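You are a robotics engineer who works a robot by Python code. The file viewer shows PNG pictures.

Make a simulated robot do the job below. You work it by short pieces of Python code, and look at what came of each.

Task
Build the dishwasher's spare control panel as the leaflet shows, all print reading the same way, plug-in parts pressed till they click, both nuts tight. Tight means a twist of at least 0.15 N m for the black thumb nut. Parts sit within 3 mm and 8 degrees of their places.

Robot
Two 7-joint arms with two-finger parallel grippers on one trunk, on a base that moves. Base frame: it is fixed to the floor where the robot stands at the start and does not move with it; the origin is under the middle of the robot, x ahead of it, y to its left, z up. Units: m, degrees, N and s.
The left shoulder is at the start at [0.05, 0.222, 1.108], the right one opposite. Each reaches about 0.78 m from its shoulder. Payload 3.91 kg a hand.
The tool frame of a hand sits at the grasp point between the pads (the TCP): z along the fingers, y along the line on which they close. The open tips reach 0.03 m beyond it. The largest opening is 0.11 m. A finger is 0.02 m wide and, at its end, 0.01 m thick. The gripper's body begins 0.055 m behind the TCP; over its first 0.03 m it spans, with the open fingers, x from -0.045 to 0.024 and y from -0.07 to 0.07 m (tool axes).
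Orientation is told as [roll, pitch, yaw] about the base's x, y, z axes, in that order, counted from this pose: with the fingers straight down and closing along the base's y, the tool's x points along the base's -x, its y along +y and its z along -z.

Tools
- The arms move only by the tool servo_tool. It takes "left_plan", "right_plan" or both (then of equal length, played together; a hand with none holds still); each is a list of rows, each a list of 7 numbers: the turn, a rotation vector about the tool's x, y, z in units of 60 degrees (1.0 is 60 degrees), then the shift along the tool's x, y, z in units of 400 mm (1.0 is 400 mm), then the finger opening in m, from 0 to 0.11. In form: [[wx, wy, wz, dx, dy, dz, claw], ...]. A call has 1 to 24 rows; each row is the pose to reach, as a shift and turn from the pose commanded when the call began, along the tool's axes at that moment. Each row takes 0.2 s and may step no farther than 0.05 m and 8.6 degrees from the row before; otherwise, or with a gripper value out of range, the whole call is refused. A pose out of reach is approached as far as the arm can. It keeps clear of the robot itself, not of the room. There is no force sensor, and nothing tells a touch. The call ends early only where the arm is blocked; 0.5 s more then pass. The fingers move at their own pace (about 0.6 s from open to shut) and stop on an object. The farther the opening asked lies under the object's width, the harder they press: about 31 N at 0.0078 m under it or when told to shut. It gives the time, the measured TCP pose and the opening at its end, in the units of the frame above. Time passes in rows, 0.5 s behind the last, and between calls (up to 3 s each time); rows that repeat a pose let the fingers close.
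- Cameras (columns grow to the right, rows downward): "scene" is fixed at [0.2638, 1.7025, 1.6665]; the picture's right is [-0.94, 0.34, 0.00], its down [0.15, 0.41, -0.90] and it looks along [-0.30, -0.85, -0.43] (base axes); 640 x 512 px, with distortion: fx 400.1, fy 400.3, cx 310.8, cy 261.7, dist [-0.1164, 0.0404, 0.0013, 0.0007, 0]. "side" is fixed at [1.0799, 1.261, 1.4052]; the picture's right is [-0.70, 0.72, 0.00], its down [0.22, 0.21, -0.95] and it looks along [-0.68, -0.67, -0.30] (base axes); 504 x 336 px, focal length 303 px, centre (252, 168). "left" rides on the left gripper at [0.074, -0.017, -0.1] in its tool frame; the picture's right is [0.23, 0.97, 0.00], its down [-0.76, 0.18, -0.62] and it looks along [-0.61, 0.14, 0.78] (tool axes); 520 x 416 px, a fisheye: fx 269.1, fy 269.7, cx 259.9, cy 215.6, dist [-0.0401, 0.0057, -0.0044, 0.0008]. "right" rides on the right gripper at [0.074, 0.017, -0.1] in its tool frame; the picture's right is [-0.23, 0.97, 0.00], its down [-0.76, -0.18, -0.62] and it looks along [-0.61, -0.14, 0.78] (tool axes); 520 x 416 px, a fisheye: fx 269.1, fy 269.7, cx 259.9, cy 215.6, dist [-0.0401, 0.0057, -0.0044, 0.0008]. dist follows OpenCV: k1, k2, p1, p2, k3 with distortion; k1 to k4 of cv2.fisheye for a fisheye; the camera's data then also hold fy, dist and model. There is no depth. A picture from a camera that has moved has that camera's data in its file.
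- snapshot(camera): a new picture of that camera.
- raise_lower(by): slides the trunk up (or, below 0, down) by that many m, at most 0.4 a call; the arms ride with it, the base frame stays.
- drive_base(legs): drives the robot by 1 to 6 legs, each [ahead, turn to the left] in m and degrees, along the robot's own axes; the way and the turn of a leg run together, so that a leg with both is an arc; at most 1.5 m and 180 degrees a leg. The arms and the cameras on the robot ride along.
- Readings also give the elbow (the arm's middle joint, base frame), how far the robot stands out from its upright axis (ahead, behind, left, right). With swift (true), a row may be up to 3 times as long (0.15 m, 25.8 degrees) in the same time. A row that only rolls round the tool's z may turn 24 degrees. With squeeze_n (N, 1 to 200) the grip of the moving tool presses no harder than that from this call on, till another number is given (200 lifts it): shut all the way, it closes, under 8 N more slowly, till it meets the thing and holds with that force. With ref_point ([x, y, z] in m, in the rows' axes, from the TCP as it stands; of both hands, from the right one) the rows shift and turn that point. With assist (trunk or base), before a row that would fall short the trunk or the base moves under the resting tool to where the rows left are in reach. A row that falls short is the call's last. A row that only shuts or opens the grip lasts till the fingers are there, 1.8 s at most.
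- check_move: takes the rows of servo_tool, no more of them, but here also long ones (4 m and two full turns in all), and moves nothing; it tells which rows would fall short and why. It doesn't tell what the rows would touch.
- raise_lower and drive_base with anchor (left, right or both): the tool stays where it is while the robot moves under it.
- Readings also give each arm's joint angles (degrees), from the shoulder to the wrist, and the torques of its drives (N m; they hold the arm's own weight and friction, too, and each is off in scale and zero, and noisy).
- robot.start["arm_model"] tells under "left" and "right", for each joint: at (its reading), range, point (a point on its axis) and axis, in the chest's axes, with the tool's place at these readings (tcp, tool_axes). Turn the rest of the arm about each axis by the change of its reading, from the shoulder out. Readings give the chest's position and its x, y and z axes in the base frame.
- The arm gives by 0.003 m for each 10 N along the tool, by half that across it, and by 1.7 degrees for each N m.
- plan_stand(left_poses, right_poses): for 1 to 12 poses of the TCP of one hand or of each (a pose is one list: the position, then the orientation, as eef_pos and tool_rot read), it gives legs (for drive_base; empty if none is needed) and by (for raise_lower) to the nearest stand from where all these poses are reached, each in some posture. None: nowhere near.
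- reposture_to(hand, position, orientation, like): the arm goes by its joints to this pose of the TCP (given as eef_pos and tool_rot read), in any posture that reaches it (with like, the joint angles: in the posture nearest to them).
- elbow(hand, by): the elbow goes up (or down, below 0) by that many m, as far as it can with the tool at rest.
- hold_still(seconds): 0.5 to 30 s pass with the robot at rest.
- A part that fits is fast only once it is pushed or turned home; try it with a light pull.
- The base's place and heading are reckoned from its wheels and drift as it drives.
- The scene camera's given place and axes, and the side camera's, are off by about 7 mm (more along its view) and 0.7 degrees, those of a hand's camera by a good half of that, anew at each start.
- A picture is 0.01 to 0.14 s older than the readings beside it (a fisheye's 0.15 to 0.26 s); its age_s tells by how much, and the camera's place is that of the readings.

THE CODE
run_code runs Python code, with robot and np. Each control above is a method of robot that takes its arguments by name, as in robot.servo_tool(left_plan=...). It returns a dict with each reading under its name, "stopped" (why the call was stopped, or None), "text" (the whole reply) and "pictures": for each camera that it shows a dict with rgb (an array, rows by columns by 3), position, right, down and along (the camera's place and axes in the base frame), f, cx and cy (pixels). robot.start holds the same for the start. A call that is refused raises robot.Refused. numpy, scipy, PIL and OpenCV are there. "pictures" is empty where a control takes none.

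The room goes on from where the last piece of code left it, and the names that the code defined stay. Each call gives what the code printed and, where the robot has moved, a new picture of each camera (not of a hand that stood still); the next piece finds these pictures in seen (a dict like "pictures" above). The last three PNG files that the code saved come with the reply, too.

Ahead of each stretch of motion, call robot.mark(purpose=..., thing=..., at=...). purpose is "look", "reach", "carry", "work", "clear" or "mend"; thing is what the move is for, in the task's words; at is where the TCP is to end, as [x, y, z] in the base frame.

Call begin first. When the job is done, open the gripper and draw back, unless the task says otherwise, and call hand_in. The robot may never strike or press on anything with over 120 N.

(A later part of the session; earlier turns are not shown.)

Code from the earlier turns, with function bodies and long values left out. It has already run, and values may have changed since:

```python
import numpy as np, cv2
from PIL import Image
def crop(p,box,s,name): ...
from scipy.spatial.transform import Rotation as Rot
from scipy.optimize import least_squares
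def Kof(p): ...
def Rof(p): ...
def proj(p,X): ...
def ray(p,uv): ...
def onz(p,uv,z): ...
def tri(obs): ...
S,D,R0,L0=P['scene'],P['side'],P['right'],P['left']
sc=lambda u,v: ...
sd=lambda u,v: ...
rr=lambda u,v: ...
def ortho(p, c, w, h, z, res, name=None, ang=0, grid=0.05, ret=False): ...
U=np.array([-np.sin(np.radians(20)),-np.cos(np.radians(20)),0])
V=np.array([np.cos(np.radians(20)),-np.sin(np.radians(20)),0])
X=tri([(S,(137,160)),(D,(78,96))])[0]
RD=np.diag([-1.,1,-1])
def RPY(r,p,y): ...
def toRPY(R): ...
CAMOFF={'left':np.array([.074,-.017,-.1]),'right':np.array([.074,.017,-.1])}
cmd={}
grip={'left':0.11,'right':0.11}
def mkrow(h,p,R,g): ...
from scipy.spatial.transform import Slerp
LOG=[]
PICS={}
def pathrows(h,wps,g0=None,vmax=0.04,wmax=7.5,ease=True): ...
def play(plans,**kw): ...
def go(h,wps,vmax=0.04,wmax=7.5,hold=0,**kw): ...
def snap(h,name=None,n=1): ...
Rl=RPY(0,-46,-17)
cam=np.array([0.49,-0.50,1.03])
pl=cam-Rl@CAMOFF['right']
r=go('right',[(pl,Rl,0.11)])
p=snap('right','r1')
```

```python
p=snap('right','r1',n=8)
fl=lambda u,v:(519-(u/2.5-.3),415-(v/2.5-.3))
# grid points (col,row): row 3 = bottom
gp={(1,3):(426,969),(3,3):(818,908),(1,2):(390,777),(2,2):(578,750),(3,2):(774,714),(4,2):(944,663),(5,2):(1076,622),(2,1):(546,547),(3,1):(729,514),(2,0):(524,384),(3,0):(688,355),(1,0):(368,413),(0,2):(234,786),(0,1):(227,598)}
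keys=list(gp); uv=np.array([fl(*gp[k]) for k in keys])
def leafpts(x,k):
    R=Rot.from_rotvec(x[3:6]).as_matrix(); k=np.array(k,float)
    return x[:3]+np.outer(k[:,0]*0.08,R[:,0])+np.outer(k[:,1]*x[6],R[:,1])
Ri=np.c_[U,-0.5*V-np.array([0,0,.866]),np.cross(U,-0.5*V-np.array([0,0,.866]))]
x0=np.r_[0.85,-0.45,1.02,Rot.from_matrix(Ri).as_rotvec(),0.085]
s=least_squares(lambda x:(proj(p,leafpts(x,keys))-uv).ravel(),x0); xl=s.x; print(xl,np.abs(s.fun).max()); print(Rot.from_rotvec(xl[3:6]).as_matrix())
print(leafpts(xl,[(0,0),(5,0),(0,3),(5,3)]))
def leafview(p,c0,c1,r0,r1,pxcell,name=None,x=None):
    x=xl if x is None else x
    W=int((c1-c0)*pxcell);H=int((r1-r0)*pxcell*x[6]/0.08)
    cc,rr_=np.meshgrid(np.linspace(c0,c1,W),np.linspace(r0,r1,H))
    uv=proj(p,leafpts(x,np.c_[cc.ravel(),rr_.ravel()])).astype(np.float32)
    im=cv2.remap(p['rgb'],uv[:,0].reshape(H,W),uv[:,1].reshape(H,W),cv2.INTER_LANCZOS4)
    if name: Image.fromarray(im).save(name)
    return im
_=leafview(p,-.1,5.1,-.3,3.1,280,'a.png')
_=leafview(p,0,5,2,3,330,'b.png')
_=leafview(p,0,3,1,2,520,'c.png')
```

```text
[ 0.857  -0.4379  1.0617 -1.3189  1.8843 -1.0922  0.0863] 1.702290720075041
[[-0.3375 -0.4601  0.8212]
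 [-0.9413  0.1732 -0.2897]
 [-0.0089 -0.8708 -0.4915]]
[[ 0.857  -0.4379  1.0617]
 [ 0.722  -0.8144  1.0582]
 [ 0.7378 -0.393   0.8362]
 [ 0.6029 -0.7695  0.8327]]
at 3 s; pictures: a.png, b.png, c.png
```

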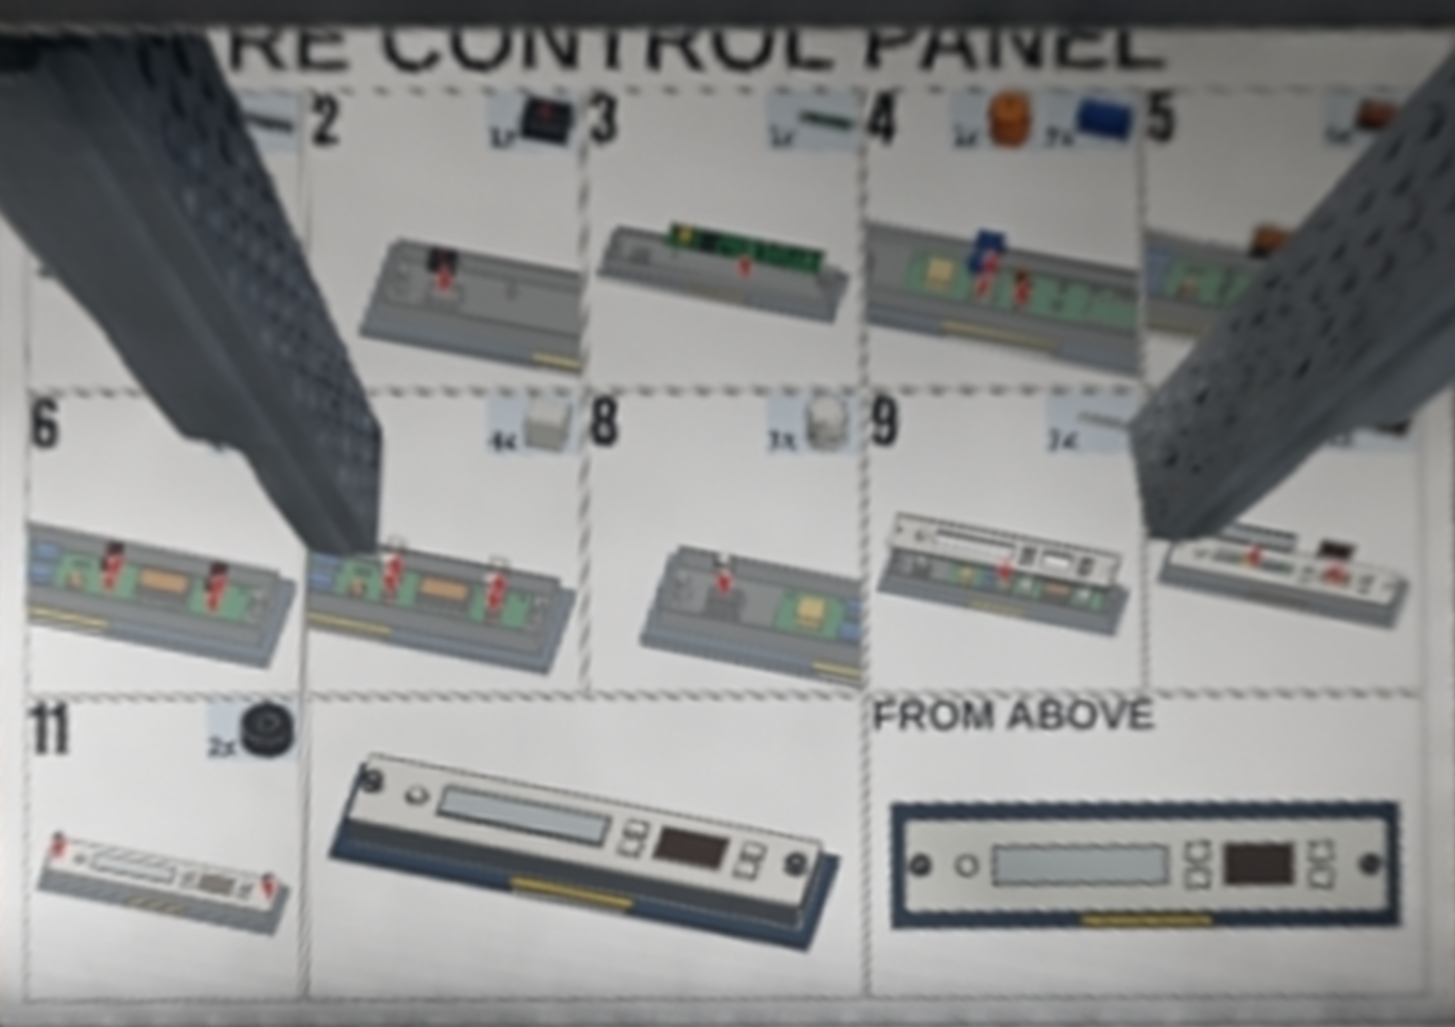

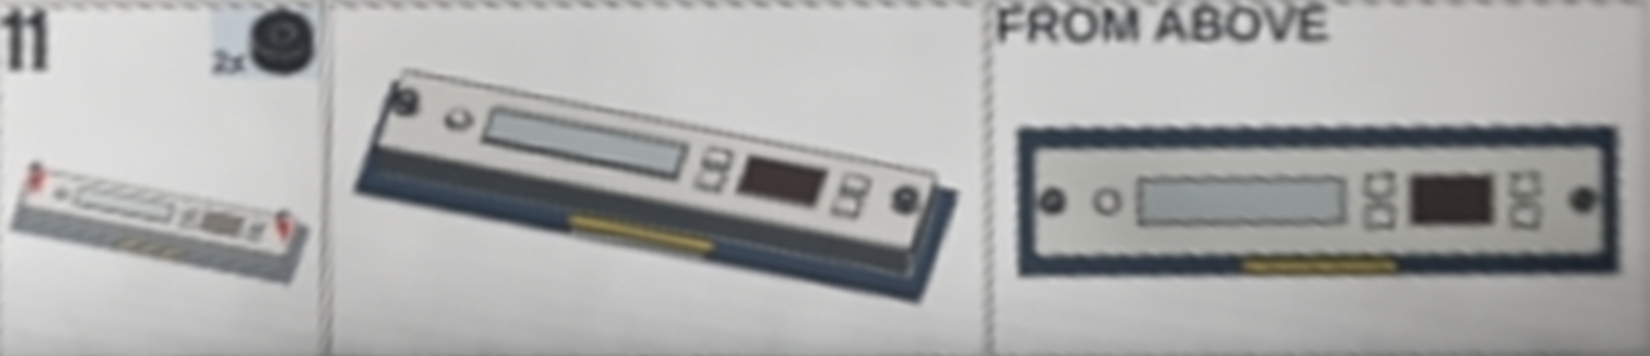

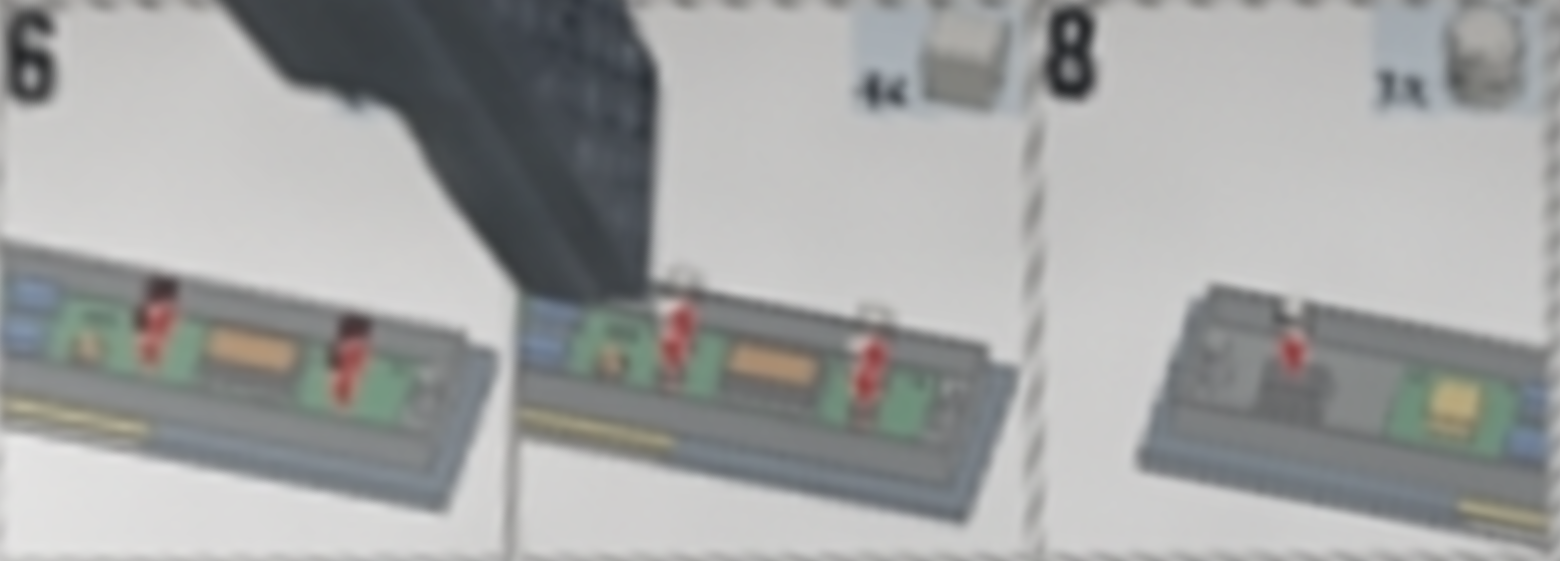

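```python
CAMR={}
for h,pp in (('right',R0),('left',L0)):
    CAMR[h]=Rof(pp)@pp['cmd'][1]   # rows: right, down, along in tool axes
print(CAMR)
def fakecam(h,pos,R):
    q=dict(PICS[h[0]+'0']); M=CAMR[h]@R.T
    q['position']=pos+R@CAMOFF[h]; q['right'],q['down'],q['along']=M
    return q
ims=[]
for pit,yaw,cam in ((-68,-12,(0.575,-0.56,1.04)),(-62,-12,(0.57,-0.555,1.07))):
    Rl=RPY(0,pit,yaw); pl=np.array(cam)-Rl@CAMOFF['right']
    print(pl,pl@V,pl-0.19*Rl[:,2],(pl-0.19*Rl[:,2])@V,robot.check_move(right_plan=[mkrow('right',pl,Rl,0.11)])['text'])
    q=fakecam('right',pl,Rl); im=p['rgb'].copy()
    for c in range(6):
        cv2.polylines(im,[proj(q,leafpts(xl,[(c,t) for t in np.linspace(0,3,20)])).astype(np.int32)],False,(255,0,0))
    for c in range(4):
        cv2.polylines(im,[proj(q,leafpts(xl,[(t,c) for t in np.linspace(0,5,20)])).astype(np.int32)],False,(255,0,0))
    ims.append(im)
Image.fromarray(np.hstack(ims)).save('a.png')
```

```text
{'right': array([[-0.2282,  0.9736, -0.0017],
       [-0.7604, -0.1794, -0.6242],
       [-0.6081, -0.1411,  0.7812]]), 'left': array([[ 0.2265,  0.974 ,  0.0016],
       [-0.7609,  0.178 , -0.624 ],
       [-0.6081,  0.1401,  0.7814]])}
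[ 0.6893 -0.6017  1.0712] 0.8534876465708024 [ 0.517  -0.565   1.1423] 0.6790371392150611 right hand would fall short: row 1 (row 1: joint 1, 5 at its end (1 is at the shoulder); short by 0.015 m and 3.0 degrees; another posture of the arm reaches the last pose; with assist the robot looks for a place from which the rows are in reach)
[ 0.6868 -0.5972  1.0884] 0.8496501965059491 [ 0.5227 -0.5623  1.1776] 0.6835227830656678 right hand would fall short: row 1 (row 1: joint 1, 5 at its end (1 is at the shoulder); short by 0.011 m and 1.0 degrees; another posture of the arm reaches the last pose; with assist the robot looks for a place from which the rows are in reach)
at 3 s; pictures: scene, side, a.png
```

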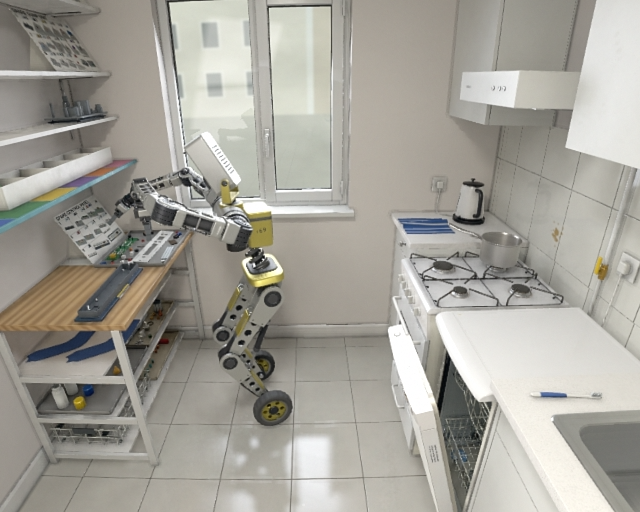

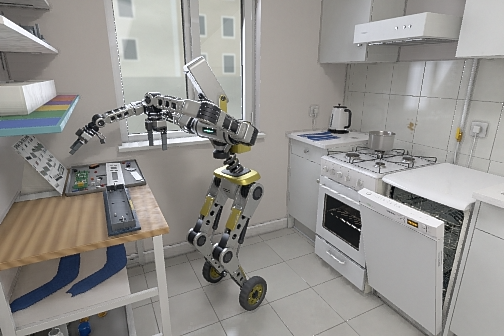

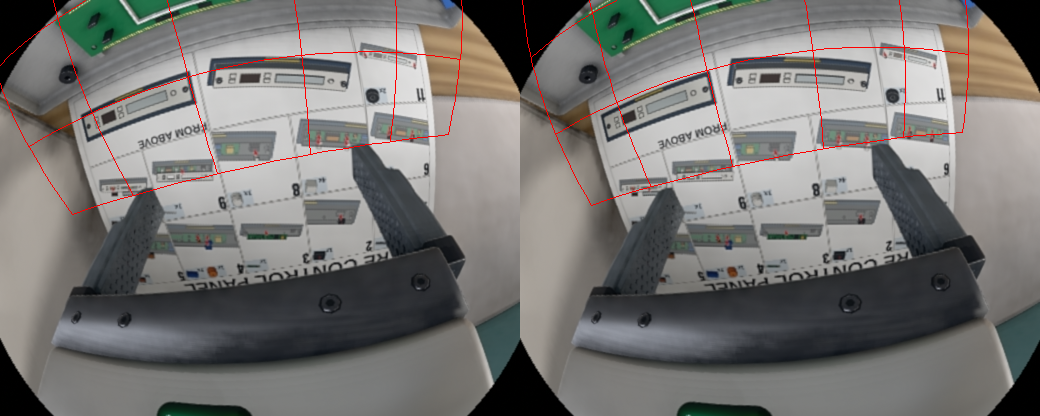

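```python
ims=[]
for pit,yaw,cam in ((-56,-14,(0.545,-0.545,1.04)),(-52,-14,(0.55,-0.545,1.065))):
    Rl=RPY(0,pit,yaw); pl=np.array(cam)-Rl@CAMOFF['right']
    print(pl,pl@V,pl-0.19*Rl[:,2],(pl-0.19*Rl[:,2])@V,robot.check_move(right_plan=[mkrow('right',pl,Rl,0.11)])['text'])
    q=fakecam('right',pl,Rl); im=p['rgb'].copy()
    for c in range(6):
        cv2.polylines(im,[proj(q,leafpts(xl,[(c,t) for t in np.linspace(0,3,20)])).astype(np.int32)],False,(255,0,0))
    for c in range(4):
        cv2.polylines(im,[proj(q,leafpts(xl,[(t,c) for t in np.linspace(0,5,20)])).astype(np.int32)],False,(255,0,0))
    ims.append(im)
Image.fromarray(np.hstack(ims)).save('a.png')
```

```text
[ 0.6615 -0.5916  1.0454] 0.8239136314967348 [ 0.5086 -0.5535  1.1517] 0.6672593880788338 every row is in reach
[ 0.6666 -0.5916  1.0617] 0.8286876707286546 [ 0.5213 -0.5554  1.1787] 0.6797858205616223 every row is in reach
at 3 s; pictures: scene, side, a.png
```

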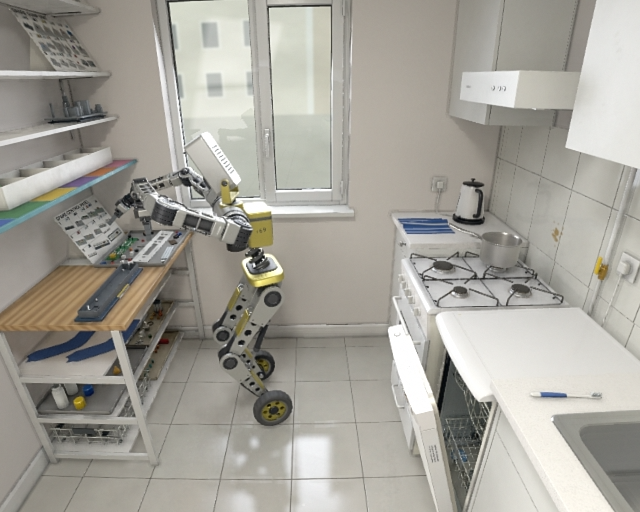

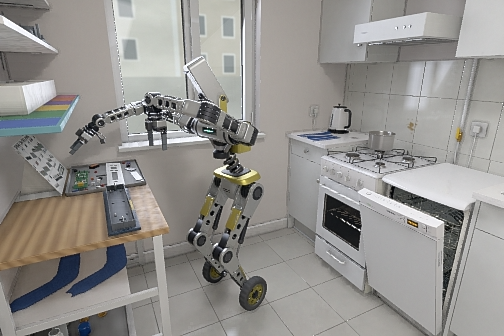

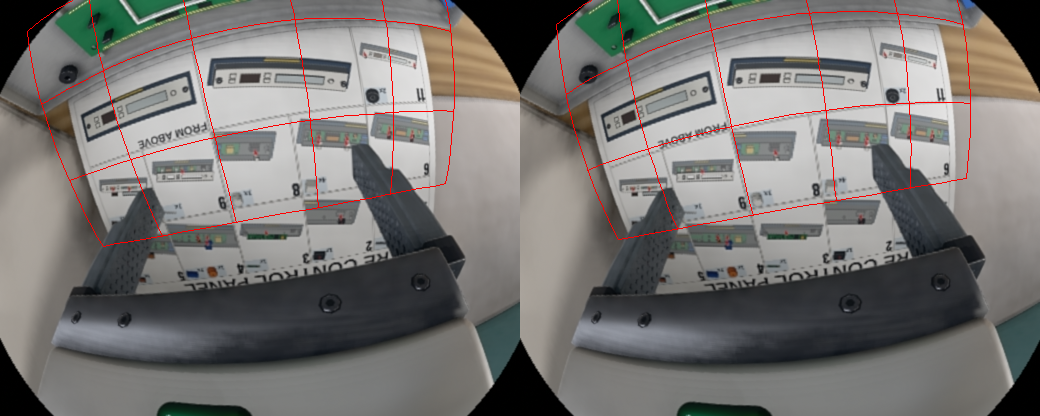

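```python
Rl=RPY(0,-58,-14); pl=np.array((0.545,-0.545,1.035))-Rl@CAMOFF['right']
robot.mark(purpose='look',thing='leaflet',at=list(pl))
r=go('right',[(pl,Rl,0.11)])
p=snap('right','r2',n=8)
print(p['position']-(pl+Rl@CAMOFF['right']),r['right_joint angles'])
_=leafview(p,-.1,5.1,-.3,2.1,300,'a.png')
_=leafview(p,1,4.2,0,1,520,'b.png')
_=leafview(p,2.8,5.1,0,2,520,'c.png')
```

```text
right t 4.1 cmd [ 0.6612 -0.5915  1.0448] [  0. -58. -14.] err mm [1.1 3.  1.8] rot [-0.1, -58.1, -14.0] w 0.1099
[-0.0009  0.0036  0.0005] [-66.2, 129.1, 41.3, 41.4, 130.2, -24.9, -9.3]
at 4 s; pictures: scene, right, side, a.png, b.png, c.png
```

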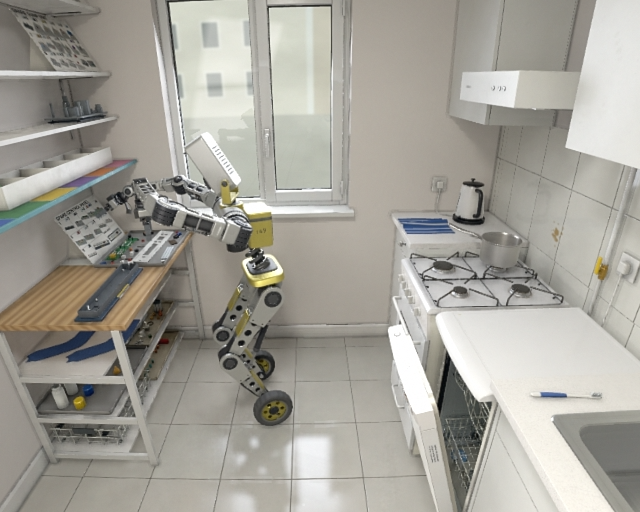

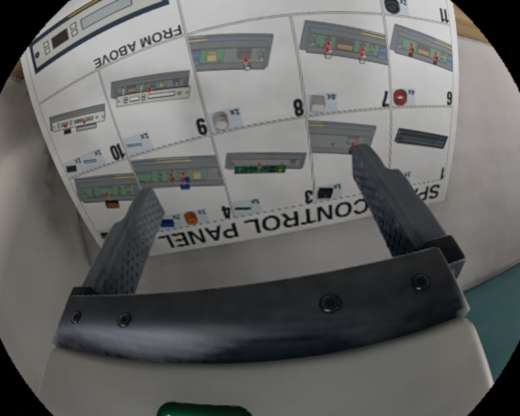

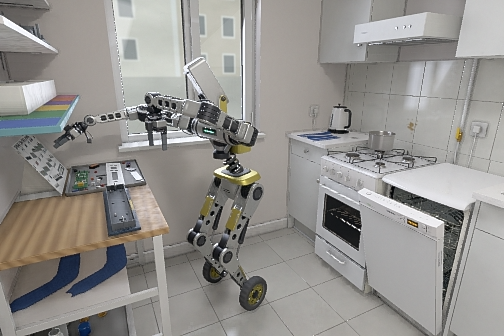

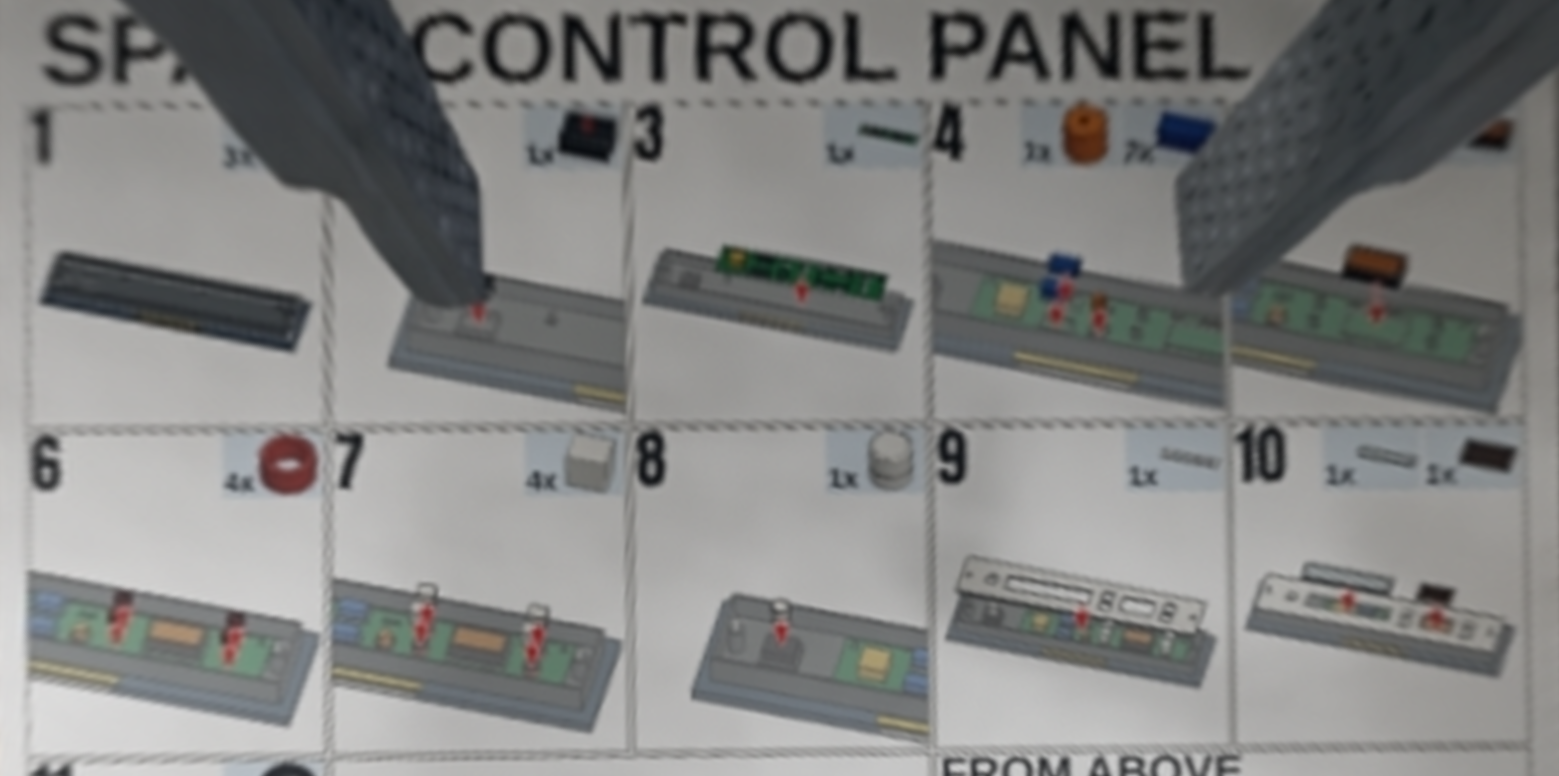

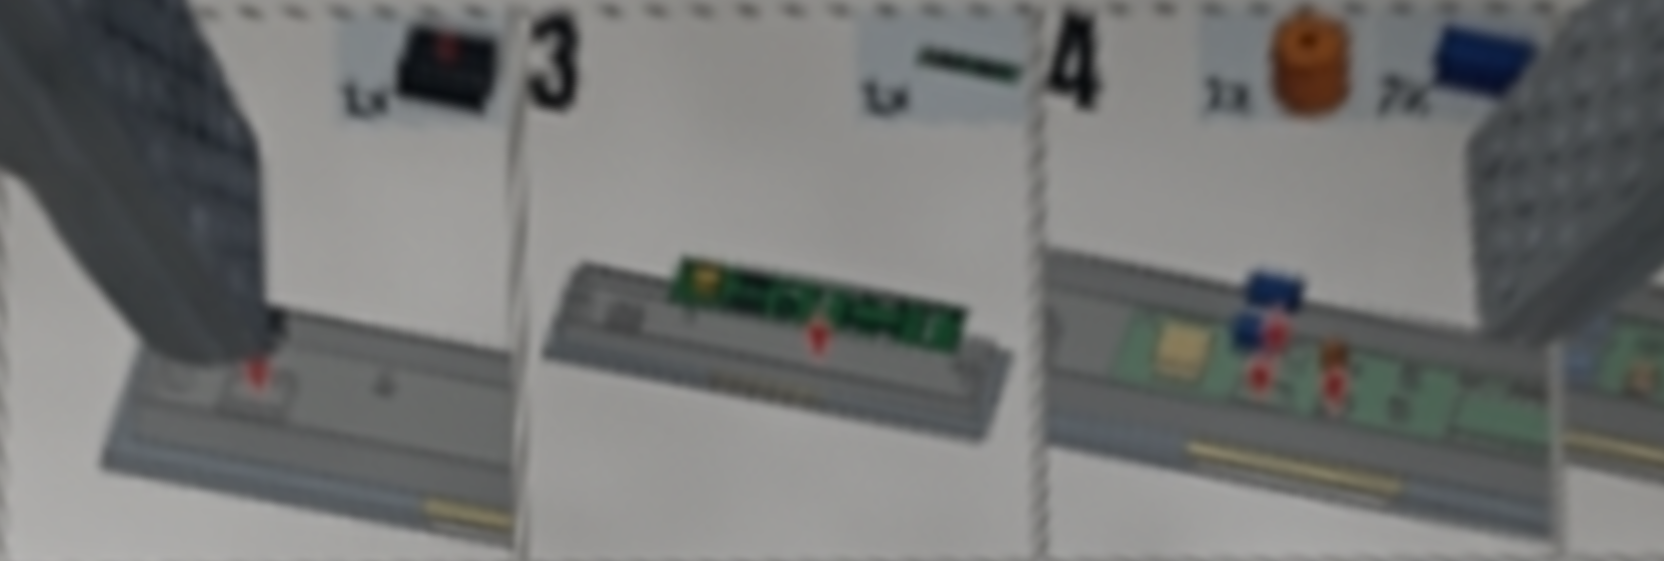

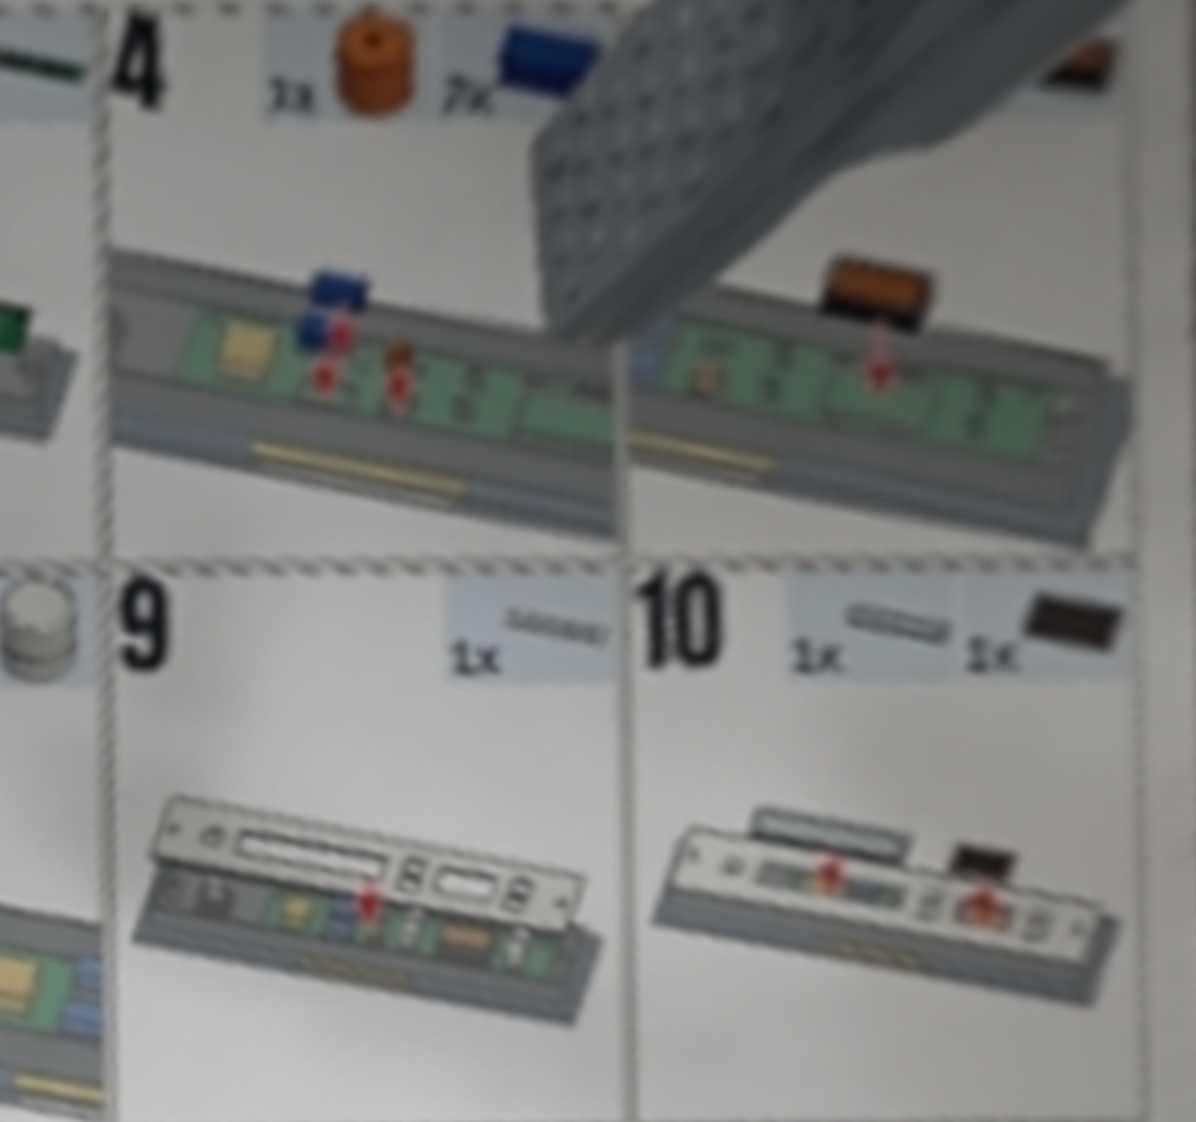

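```python
a_=lambda u,v:(150+u/3.3-.35,130+v/3.3-.35); b_=lambda u,v:(120+u/3.6-.36,60+v/3.6-.36)
for n,s_,d_ in (('Lknee',(263,768),(385,710)),('Rknee',(238,678),(290,648)),('Lhub',(408,922),(505,850)),('Lhip',(405,557),(494,477))):
    X,e=tri([(S,a_(*s_)),(D,b_(*d_))]); print(n,X,e)
X,e=tri([(S,(118,333)),(D,(158,237))]); print('leg top',X,X@U,X@V,e)
print('leg foot',onz(S,(155,463),0)@np.c_[U,V])
print('knee fronts from right cam',onz(R0,[(338,25),(408,24)],0.40))
print('far leg foot from left/right', onz(L0,[(306,99)],0)@np.c_[U,V], onz(R0,[(181,97)],0)@np.c_[U,V])
AM=robot.start['arm_model']
def FK(h,q,full=False):
    m=AM[h]; R=np.eye(3); t=np.zeros(3); pts=[];axs=[]
    for i in range(7):
        ax=R@np.array(m['axis'][i]); ax/=np.linalg.norm(ax); pt=R@np.array(m['point'][i])+t
        pts.append(pt);axs.append(ax)
        Ri=Rot.from_rotvec(ax*np.radians(q[i]-m['at'][i])).as_matrix()
        R=Ri@R; t=Ri@(t-pt)+pt
    p=R@np.array(m['tcp'])+t; Rt=R@np.array(m['tool_axes']).T
    return (p,Rt,pts,axs) if full else (p,Rt)
for c,r_ in LOG:
    p_,R_=FK('right',r_['right_joint angles']); print(p_+[0,0,1.108],toRPY(R_),c['right'][0])
pts=np.array(AM['right']['point']); print(np.linalg.norm(pts[3]-pts[1]),np.linalg.norm(pts[5]-pts[3]))
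print(FK('right',[0,0,0,2,0,0,0],True)[2])
```

```text
Lknee [0.1243 0.1349 0.4054] [array([-0.3, -2.4]), array([0.8, 1.9])]
Rknee [ 0.126  -0.1054  0.4096] [array([-0.5, -3.3]), array([1.1, 2.7])]
Lhub [-0.0615  0.2147  0.0902] [array([0. , 0.4]), array([-0.1, -0.3])]
Lhip [-0.0999  0.1565  0.7363] [array([-0.6, -3. ]), array([0.9, 2.2])]
leg top [0.562  0.2258 0.7471] -0.4044156301744428 0.45090801119537965 [array([-0.7, -4.1]), array([1.5, 3.8])]
leg foot [[-0.4552  0.421 ]]
knee fronts from right cam [[ 0.1895 -0.116   0.4   ]
 [ 0.1864  0.1412  0.4   ]]
far leg foot from left/right [[-0.4162  0.4439]] [[0.6184 0.6265]]
[ 0.6033 -0.5508  1.0118] [  0.1703 -45.8362 -17.2086] [ 0.603  -0.5523  1.0138]
[ 0.6614 -0.5889  1.0476] [  0.0708 -58.0826 -14.1548] [ 0.6612 -0.5915  1.0448]
0.2983573863674234 0.28864795166430685
[array([ 0.05  , -0.1578,  0.    ]), array([ 0.05  , -0.2222,  0.    ]), array([ 0.05  , -0.2222, -0.0893]), array([ 0.0701, -0.2222, -0.2977]), array([ 0.0533, -0.2222, -0.3905]), array([ 0.0602, -0.2221, -0.5862]), array([ 0.0621, -0.2221, -0.6411])]
at 4 s; pictures: none, as the robot has not moved
```

```python
def B(u,v,z): return u*U+v*V+np.array([0,0,z])
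def uvz(X): X=np.array(X); return np.c_[np.atleast_2d(X)@U,np.atleast_2d(X)@V,np.atleast_2d(X)[:,2]].squeeze()
Rl=RPY(0,0,-20); pl=B(0.33,0.655,1.04)-Rl@CAMOFF['right']; print(pl)
print(robot.check_move(right_plan=[mkrow('right',pl,Rl,0.11)])['text'])
robot.mark(purpose='reach',thing='switch',at=list(B(0.482,0.505,0.85)))
r=go('right',[(pl,Rl,0.11)])
p=snap('right','r3',n=8)
print(p['position']-(pl+Rl@CAMOFF['right']),r['right_joint angles'])
Image.fromarray(p['rgb'][:300][::-1,::-1]).resize((1560,900),Image.LANCZOS).save('a.png')
```

```text
[ 0.5664 -0.5754  0.94  ]
right hand would fall short: row 1 (row 1: joint 1, 5 at its end (1 is at the shoulder); short by 0.08 m and 33.0 degrees; no clear posture reaches the last pose from here; it does with the base 0.2 m ahead and 0.0 to the left; it does with the tool turned by [-10.0, -28.0, 0.0] degrees about the base axes; with assist the robot looks for a place from which the rows are in reach)
right t 5.6 cmd [ 0.5664 -0.5754  0.94  ] [  0.   0. -20.] err mm [51.4 -5.2 57.6] rot [0.6, -32.8, -17.2] w 0.1099
[0.0094 0.0021 0.0028] [-66.0, 140.7, 11.2, 30.0, 163.3, -49.6, -15.7]
at 6 s; pictures: scene, right, side, a.png
```

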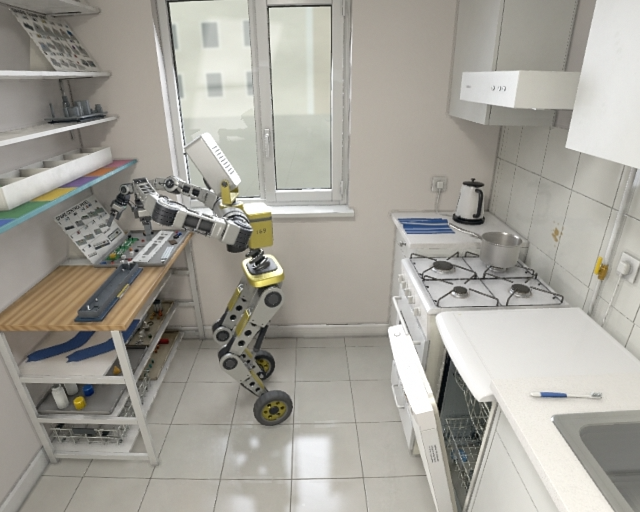

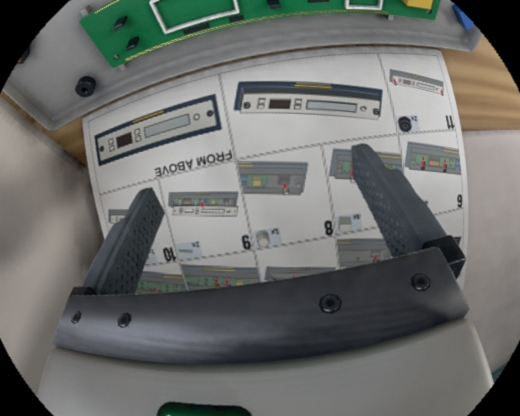

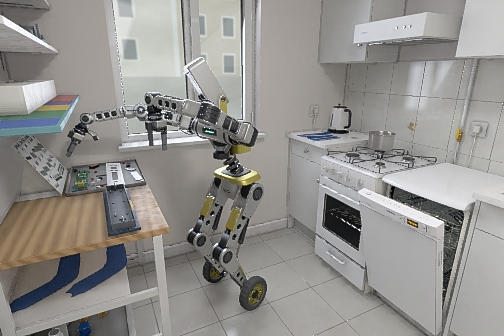

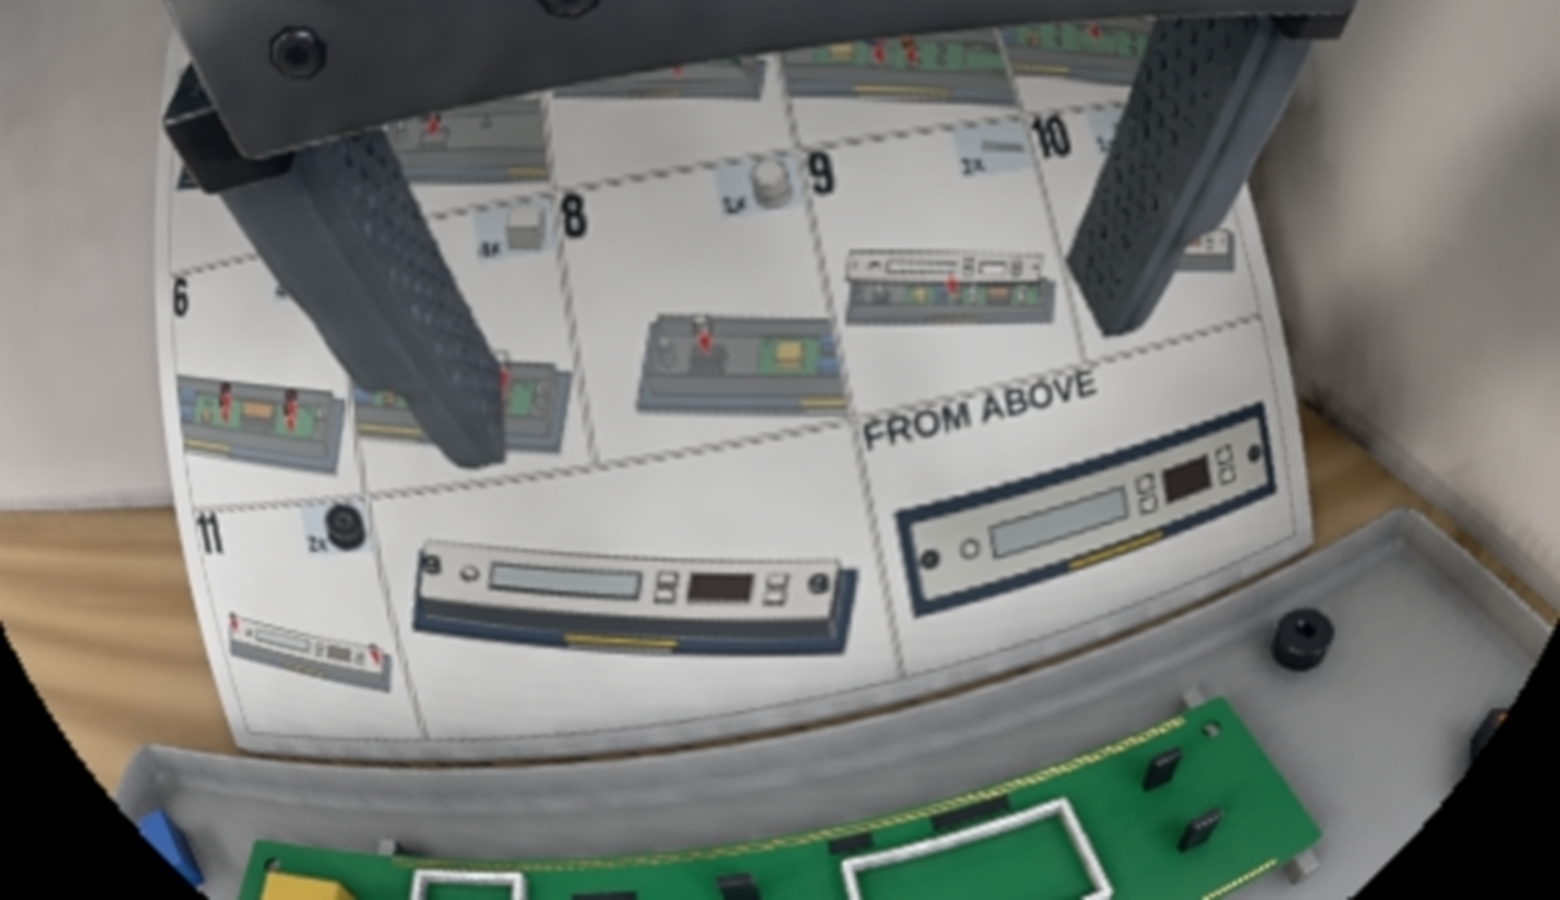

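```python
print(r['text']); print(r['stopped'])
print(robot.check_move(right_plan=[[0,0,0,0,0,0,0.11]]))
def tool_from_cam(h,p):
    R=Rof(p).T@CAMR[h]; return p['position']-R@CAMOFF[h],R
pp,RR=tool_from_cam('right',p); print(pp,toRPY(RR)); pf,Rf=FK('right',r['right_joint angles']); print(pf+[0,0,1.108],toRPY(Rf))
```

```text
t: 5.6
left_eef_pos: [0.4043, -0.0103, 1.0972]
left_tool_rot: [0.1, 0.1, 0.1]
left_grip_width: 0.1101
left_joint angles: [116.9, 11.2, -89.7, 84.6, -64.1, 97.7, -104.7]
left_joint torques: [11.93, 0.69, 6.63, -2.09, 0.05, 0.16, -0.15]
left_elbow: [0.3147, 0.2658, 1.2397]
right_eef_pos: [0.6178, -0.5806, 0.9976]
right_tool_rot: [0.6, -32.8, -17.2]
right_grip_width: 0.1099
right_joint angles: [-66.0, 140.7, 11.2, 30.0, 163.3, -49.6, -15.7]
right_joint torques: [15.38, 3.38, 1.4, -6.28, -0.02, 0.44, 0.04]
right_elbow: [0.2727, -0.4073, 1.182]
right hand out of reach, approached as far as the arm can: row 5 (row 5: joint 1, 5 at its end (1 is at the shoulder); short by 0.017 m and 7.0 degrees)
right joints allow a turn about the tool's z of: [180.0, -160.0]
trunk travel left (down, up): [-0.35, 0.132]
robot x, y, heading: [0.0026, 0.0047, -0.2]
stands out: [0.66, 0.293, 0.316, 0.651]
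chest position: [-0.0005, 0.0, 1.1053]
chest axes: [[1.0, 0.0, -0.0001], [0.0, 1.0, -0.0001], [0.0001, 0.0001, 1.0]]
None
{'stopped': None, 'text': 'every row is in reach', 'every row is in reach': '', 'pictures': {}}
[ 0.6187 -0.5811  0.9986] [  0.6712 -32.746  -16.9707]
[ 0.6178 -0.5809  0.9994] [  0.7018 -32.7625 -17.0528]
at 6 s; pictures: scene, side
```

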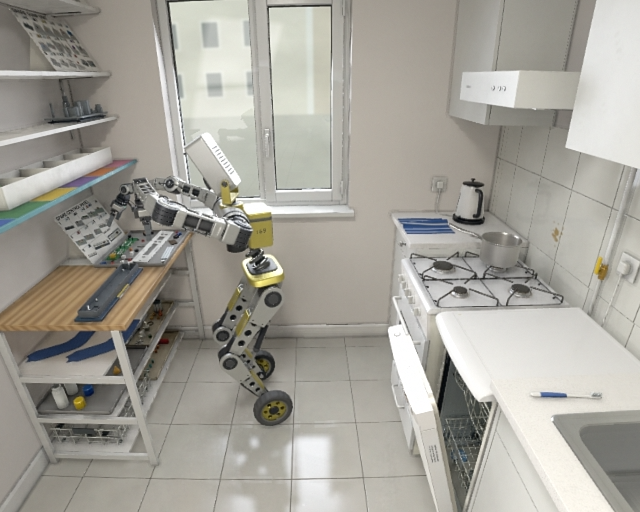

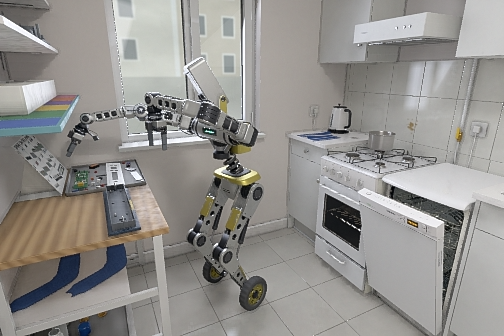

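```python
cmd['right']=[np.array([0.6181,-0.5809,0.9985]),RPY(0.66,-32.77,-17.05)]
PICS['r3']['cmd']=(cmd['right'][0].copy(),cmd['right'][1].copy())
def IK(h,p,R,q0,w=0.002,qpref=None):
    lo,hi=np.array(AM[h]['range']).T; qpref=np.array(q0 if qpref is None else qpref,float)
    def f(q):
        pp,RR=FK(h,q); return np.r_[(pp-p)*1000,Rot.from_matrix(RR@R.T).as_rotvec()*300,w*(q-qpref)]
    s=least_squares(f,np.clip(q0,lo+.01,hi-.01),bounds=(lo,hi),xtol=1e-6,ftol=1e-8); return s.x,np.linalg.norm(s.fun[:6])
CH=np.array([0,0,1.108])
qB=np.array(r['right_joint angles'])
for nm,pos,R in (('sw',B(0.482,0.505,0.95),RPY(0,0,-20)),('mid',B(0.33,0.58,0.97),RPY(0,-10,-20)),('near',B(0.33,0.47,0.97),RPY(0,0,-20))):
    for q0 in (qB,[100,50,90,70,60,-95,100],[100,50,90,70,-120,95,-80],[60,60,60,70,60,-95,100]):
        q,e=IK('right',pos-CH,R,np.array(q0,float),w=0.01); print(nm,q.round(0),round(e,2),(FK('right',q,True)[2][3]+CH))
```

```text
sw [-23. 135. -40.  78. 163. -55. -27.] 0.0 [ 0.1434 -0.4415  1.2875]
sw [130.  27. 119.  78.  38.  61. 120.] 0.0 [ 0.2538 -0.3721  1.2662]
sw [ 130.   27.  119.   78. -142.  -61.  -60.] 0.0 [ 0.2537 -0.3721  1.2662]
sw [   3.   72.   29.   78.   63. -115.   -2.] 0.0 [ 0.0716 -0.5084  1.0264]
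mid [-29. 147. -22.  88. 162. -43.  -5.] 0.0 [ 0.1836 -0.3911  1.3144]
mid [134.   9. 132.  88.  42.  50. 134.] 0.0 [ 0.2709 -0.2824  1.2993]
mid [ 134.    9.  132.   88. -138.  -50.  -46.] 0.0 [ 0.2709 -0.2824  1.2994]
mid [  38.   60.   -4.   88.   57. -115.   18.] 0.0 [ 0.1572 -0.4803  1.0037]
near [-12. 147. -30. 108. 151. -47.   2.] 0.0 [ 0.1196 -0.3926  1.3428]
near [141.   3. 128. 108.  38.  51. 128.] 0.0 [ 0.2459 -0.2535  1.3309]
near [ 141.    3.  128.  108. -142.  -51.  -52.] 0.0 [ 0.2458 -0.2535  1.331 ]
near [   0.   76.   22.  108.   82. -115.   33.] 0.0 [ 0.0692 -0.5123  1.0409]
at 6 s; pictures: none, as the robot has not moved
```

```python
def chk(plans,quiet=False):
    n=max(len(v) for v in plans.values())
    plans={h:v+[v[-1]]*(n-len(v)) for h,v in plans.items()}
    idx=list(range(n)) if n<=24 else sorted(set(np.linspace(0,n-1,24).round().astype(int)))
    t=robot.check_move(**{h+'_plan':[mkrow(h,*v[i]) for i in idx] for h,v in plans.items()})['text']
    ok=t.startswith('every row is in reach')
    if not ok and not quiet: print('CHECK:',t)
    return ok
def go(h,wps,vmax=0.04,wmax=7.5,hold=0,**kw):
    rows=pathrows(h,wps,vmax=vmax,wmax=wmax); rows+=[rows[-1]]*hold
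    if not chk({h:rows}): raise RuntimeError('out of reach, not moved')
    r=play({h:rows},**kw)
    if 'out of reach' in r['text']: print(r['text'])
    return r
for camv,pit in ((0.55,-5),(0.53,-8),(0.50,-10)):
    Rl=RPY(0,pit,-20); pl=B(0.33,camv,1.05)-Rl@CAMOFF['right']
    print(pl,chk({'right':pathrows('right',[(pl,Rl,0.11)])}))
```

```text
[ 0.4756 -0.5424  0.9568] True
[ 0.4613 -0.5372  0.9613] True
[ 0.436  -0.5279  0.9644] True
at 6 s; pictures: scene, side
```

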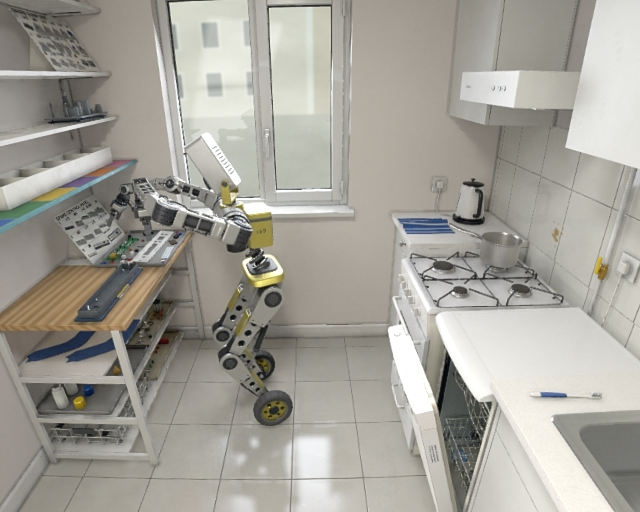

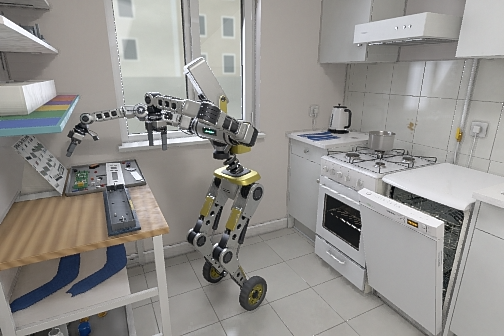

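```python
Rl=RPY(0,-8,-20); pl=B(0.33,0.565,1.05)-Rl@CAMOFF['right']
r=go('right',[(pl,Rl,0.11)])
p=snap('right','r4',n=8)
print(p['position']-(pl+Rl@CAMOFF['right']),r['right_joint angles'])
Image.fromarray(p['rgb'][:300][::-1,::-1]).resize((1560,900),Image.LANCZOS).save('a.png')
```

```text
right t 7.1 cmd [ 0.4942 -0.5491  0.9613] [  0.  -8. -20.] err mm [-3.7 -6.1  2.3] rot [0.3, -8.3, -20.1] w 0.1099
[-0.0025 -0.0053  0.0018] [-47.2, 128.9, 12.8, 59.4, 134.6, -64.4, 3.2]
at 7 s; pictures: scene, right, side, a.png
```

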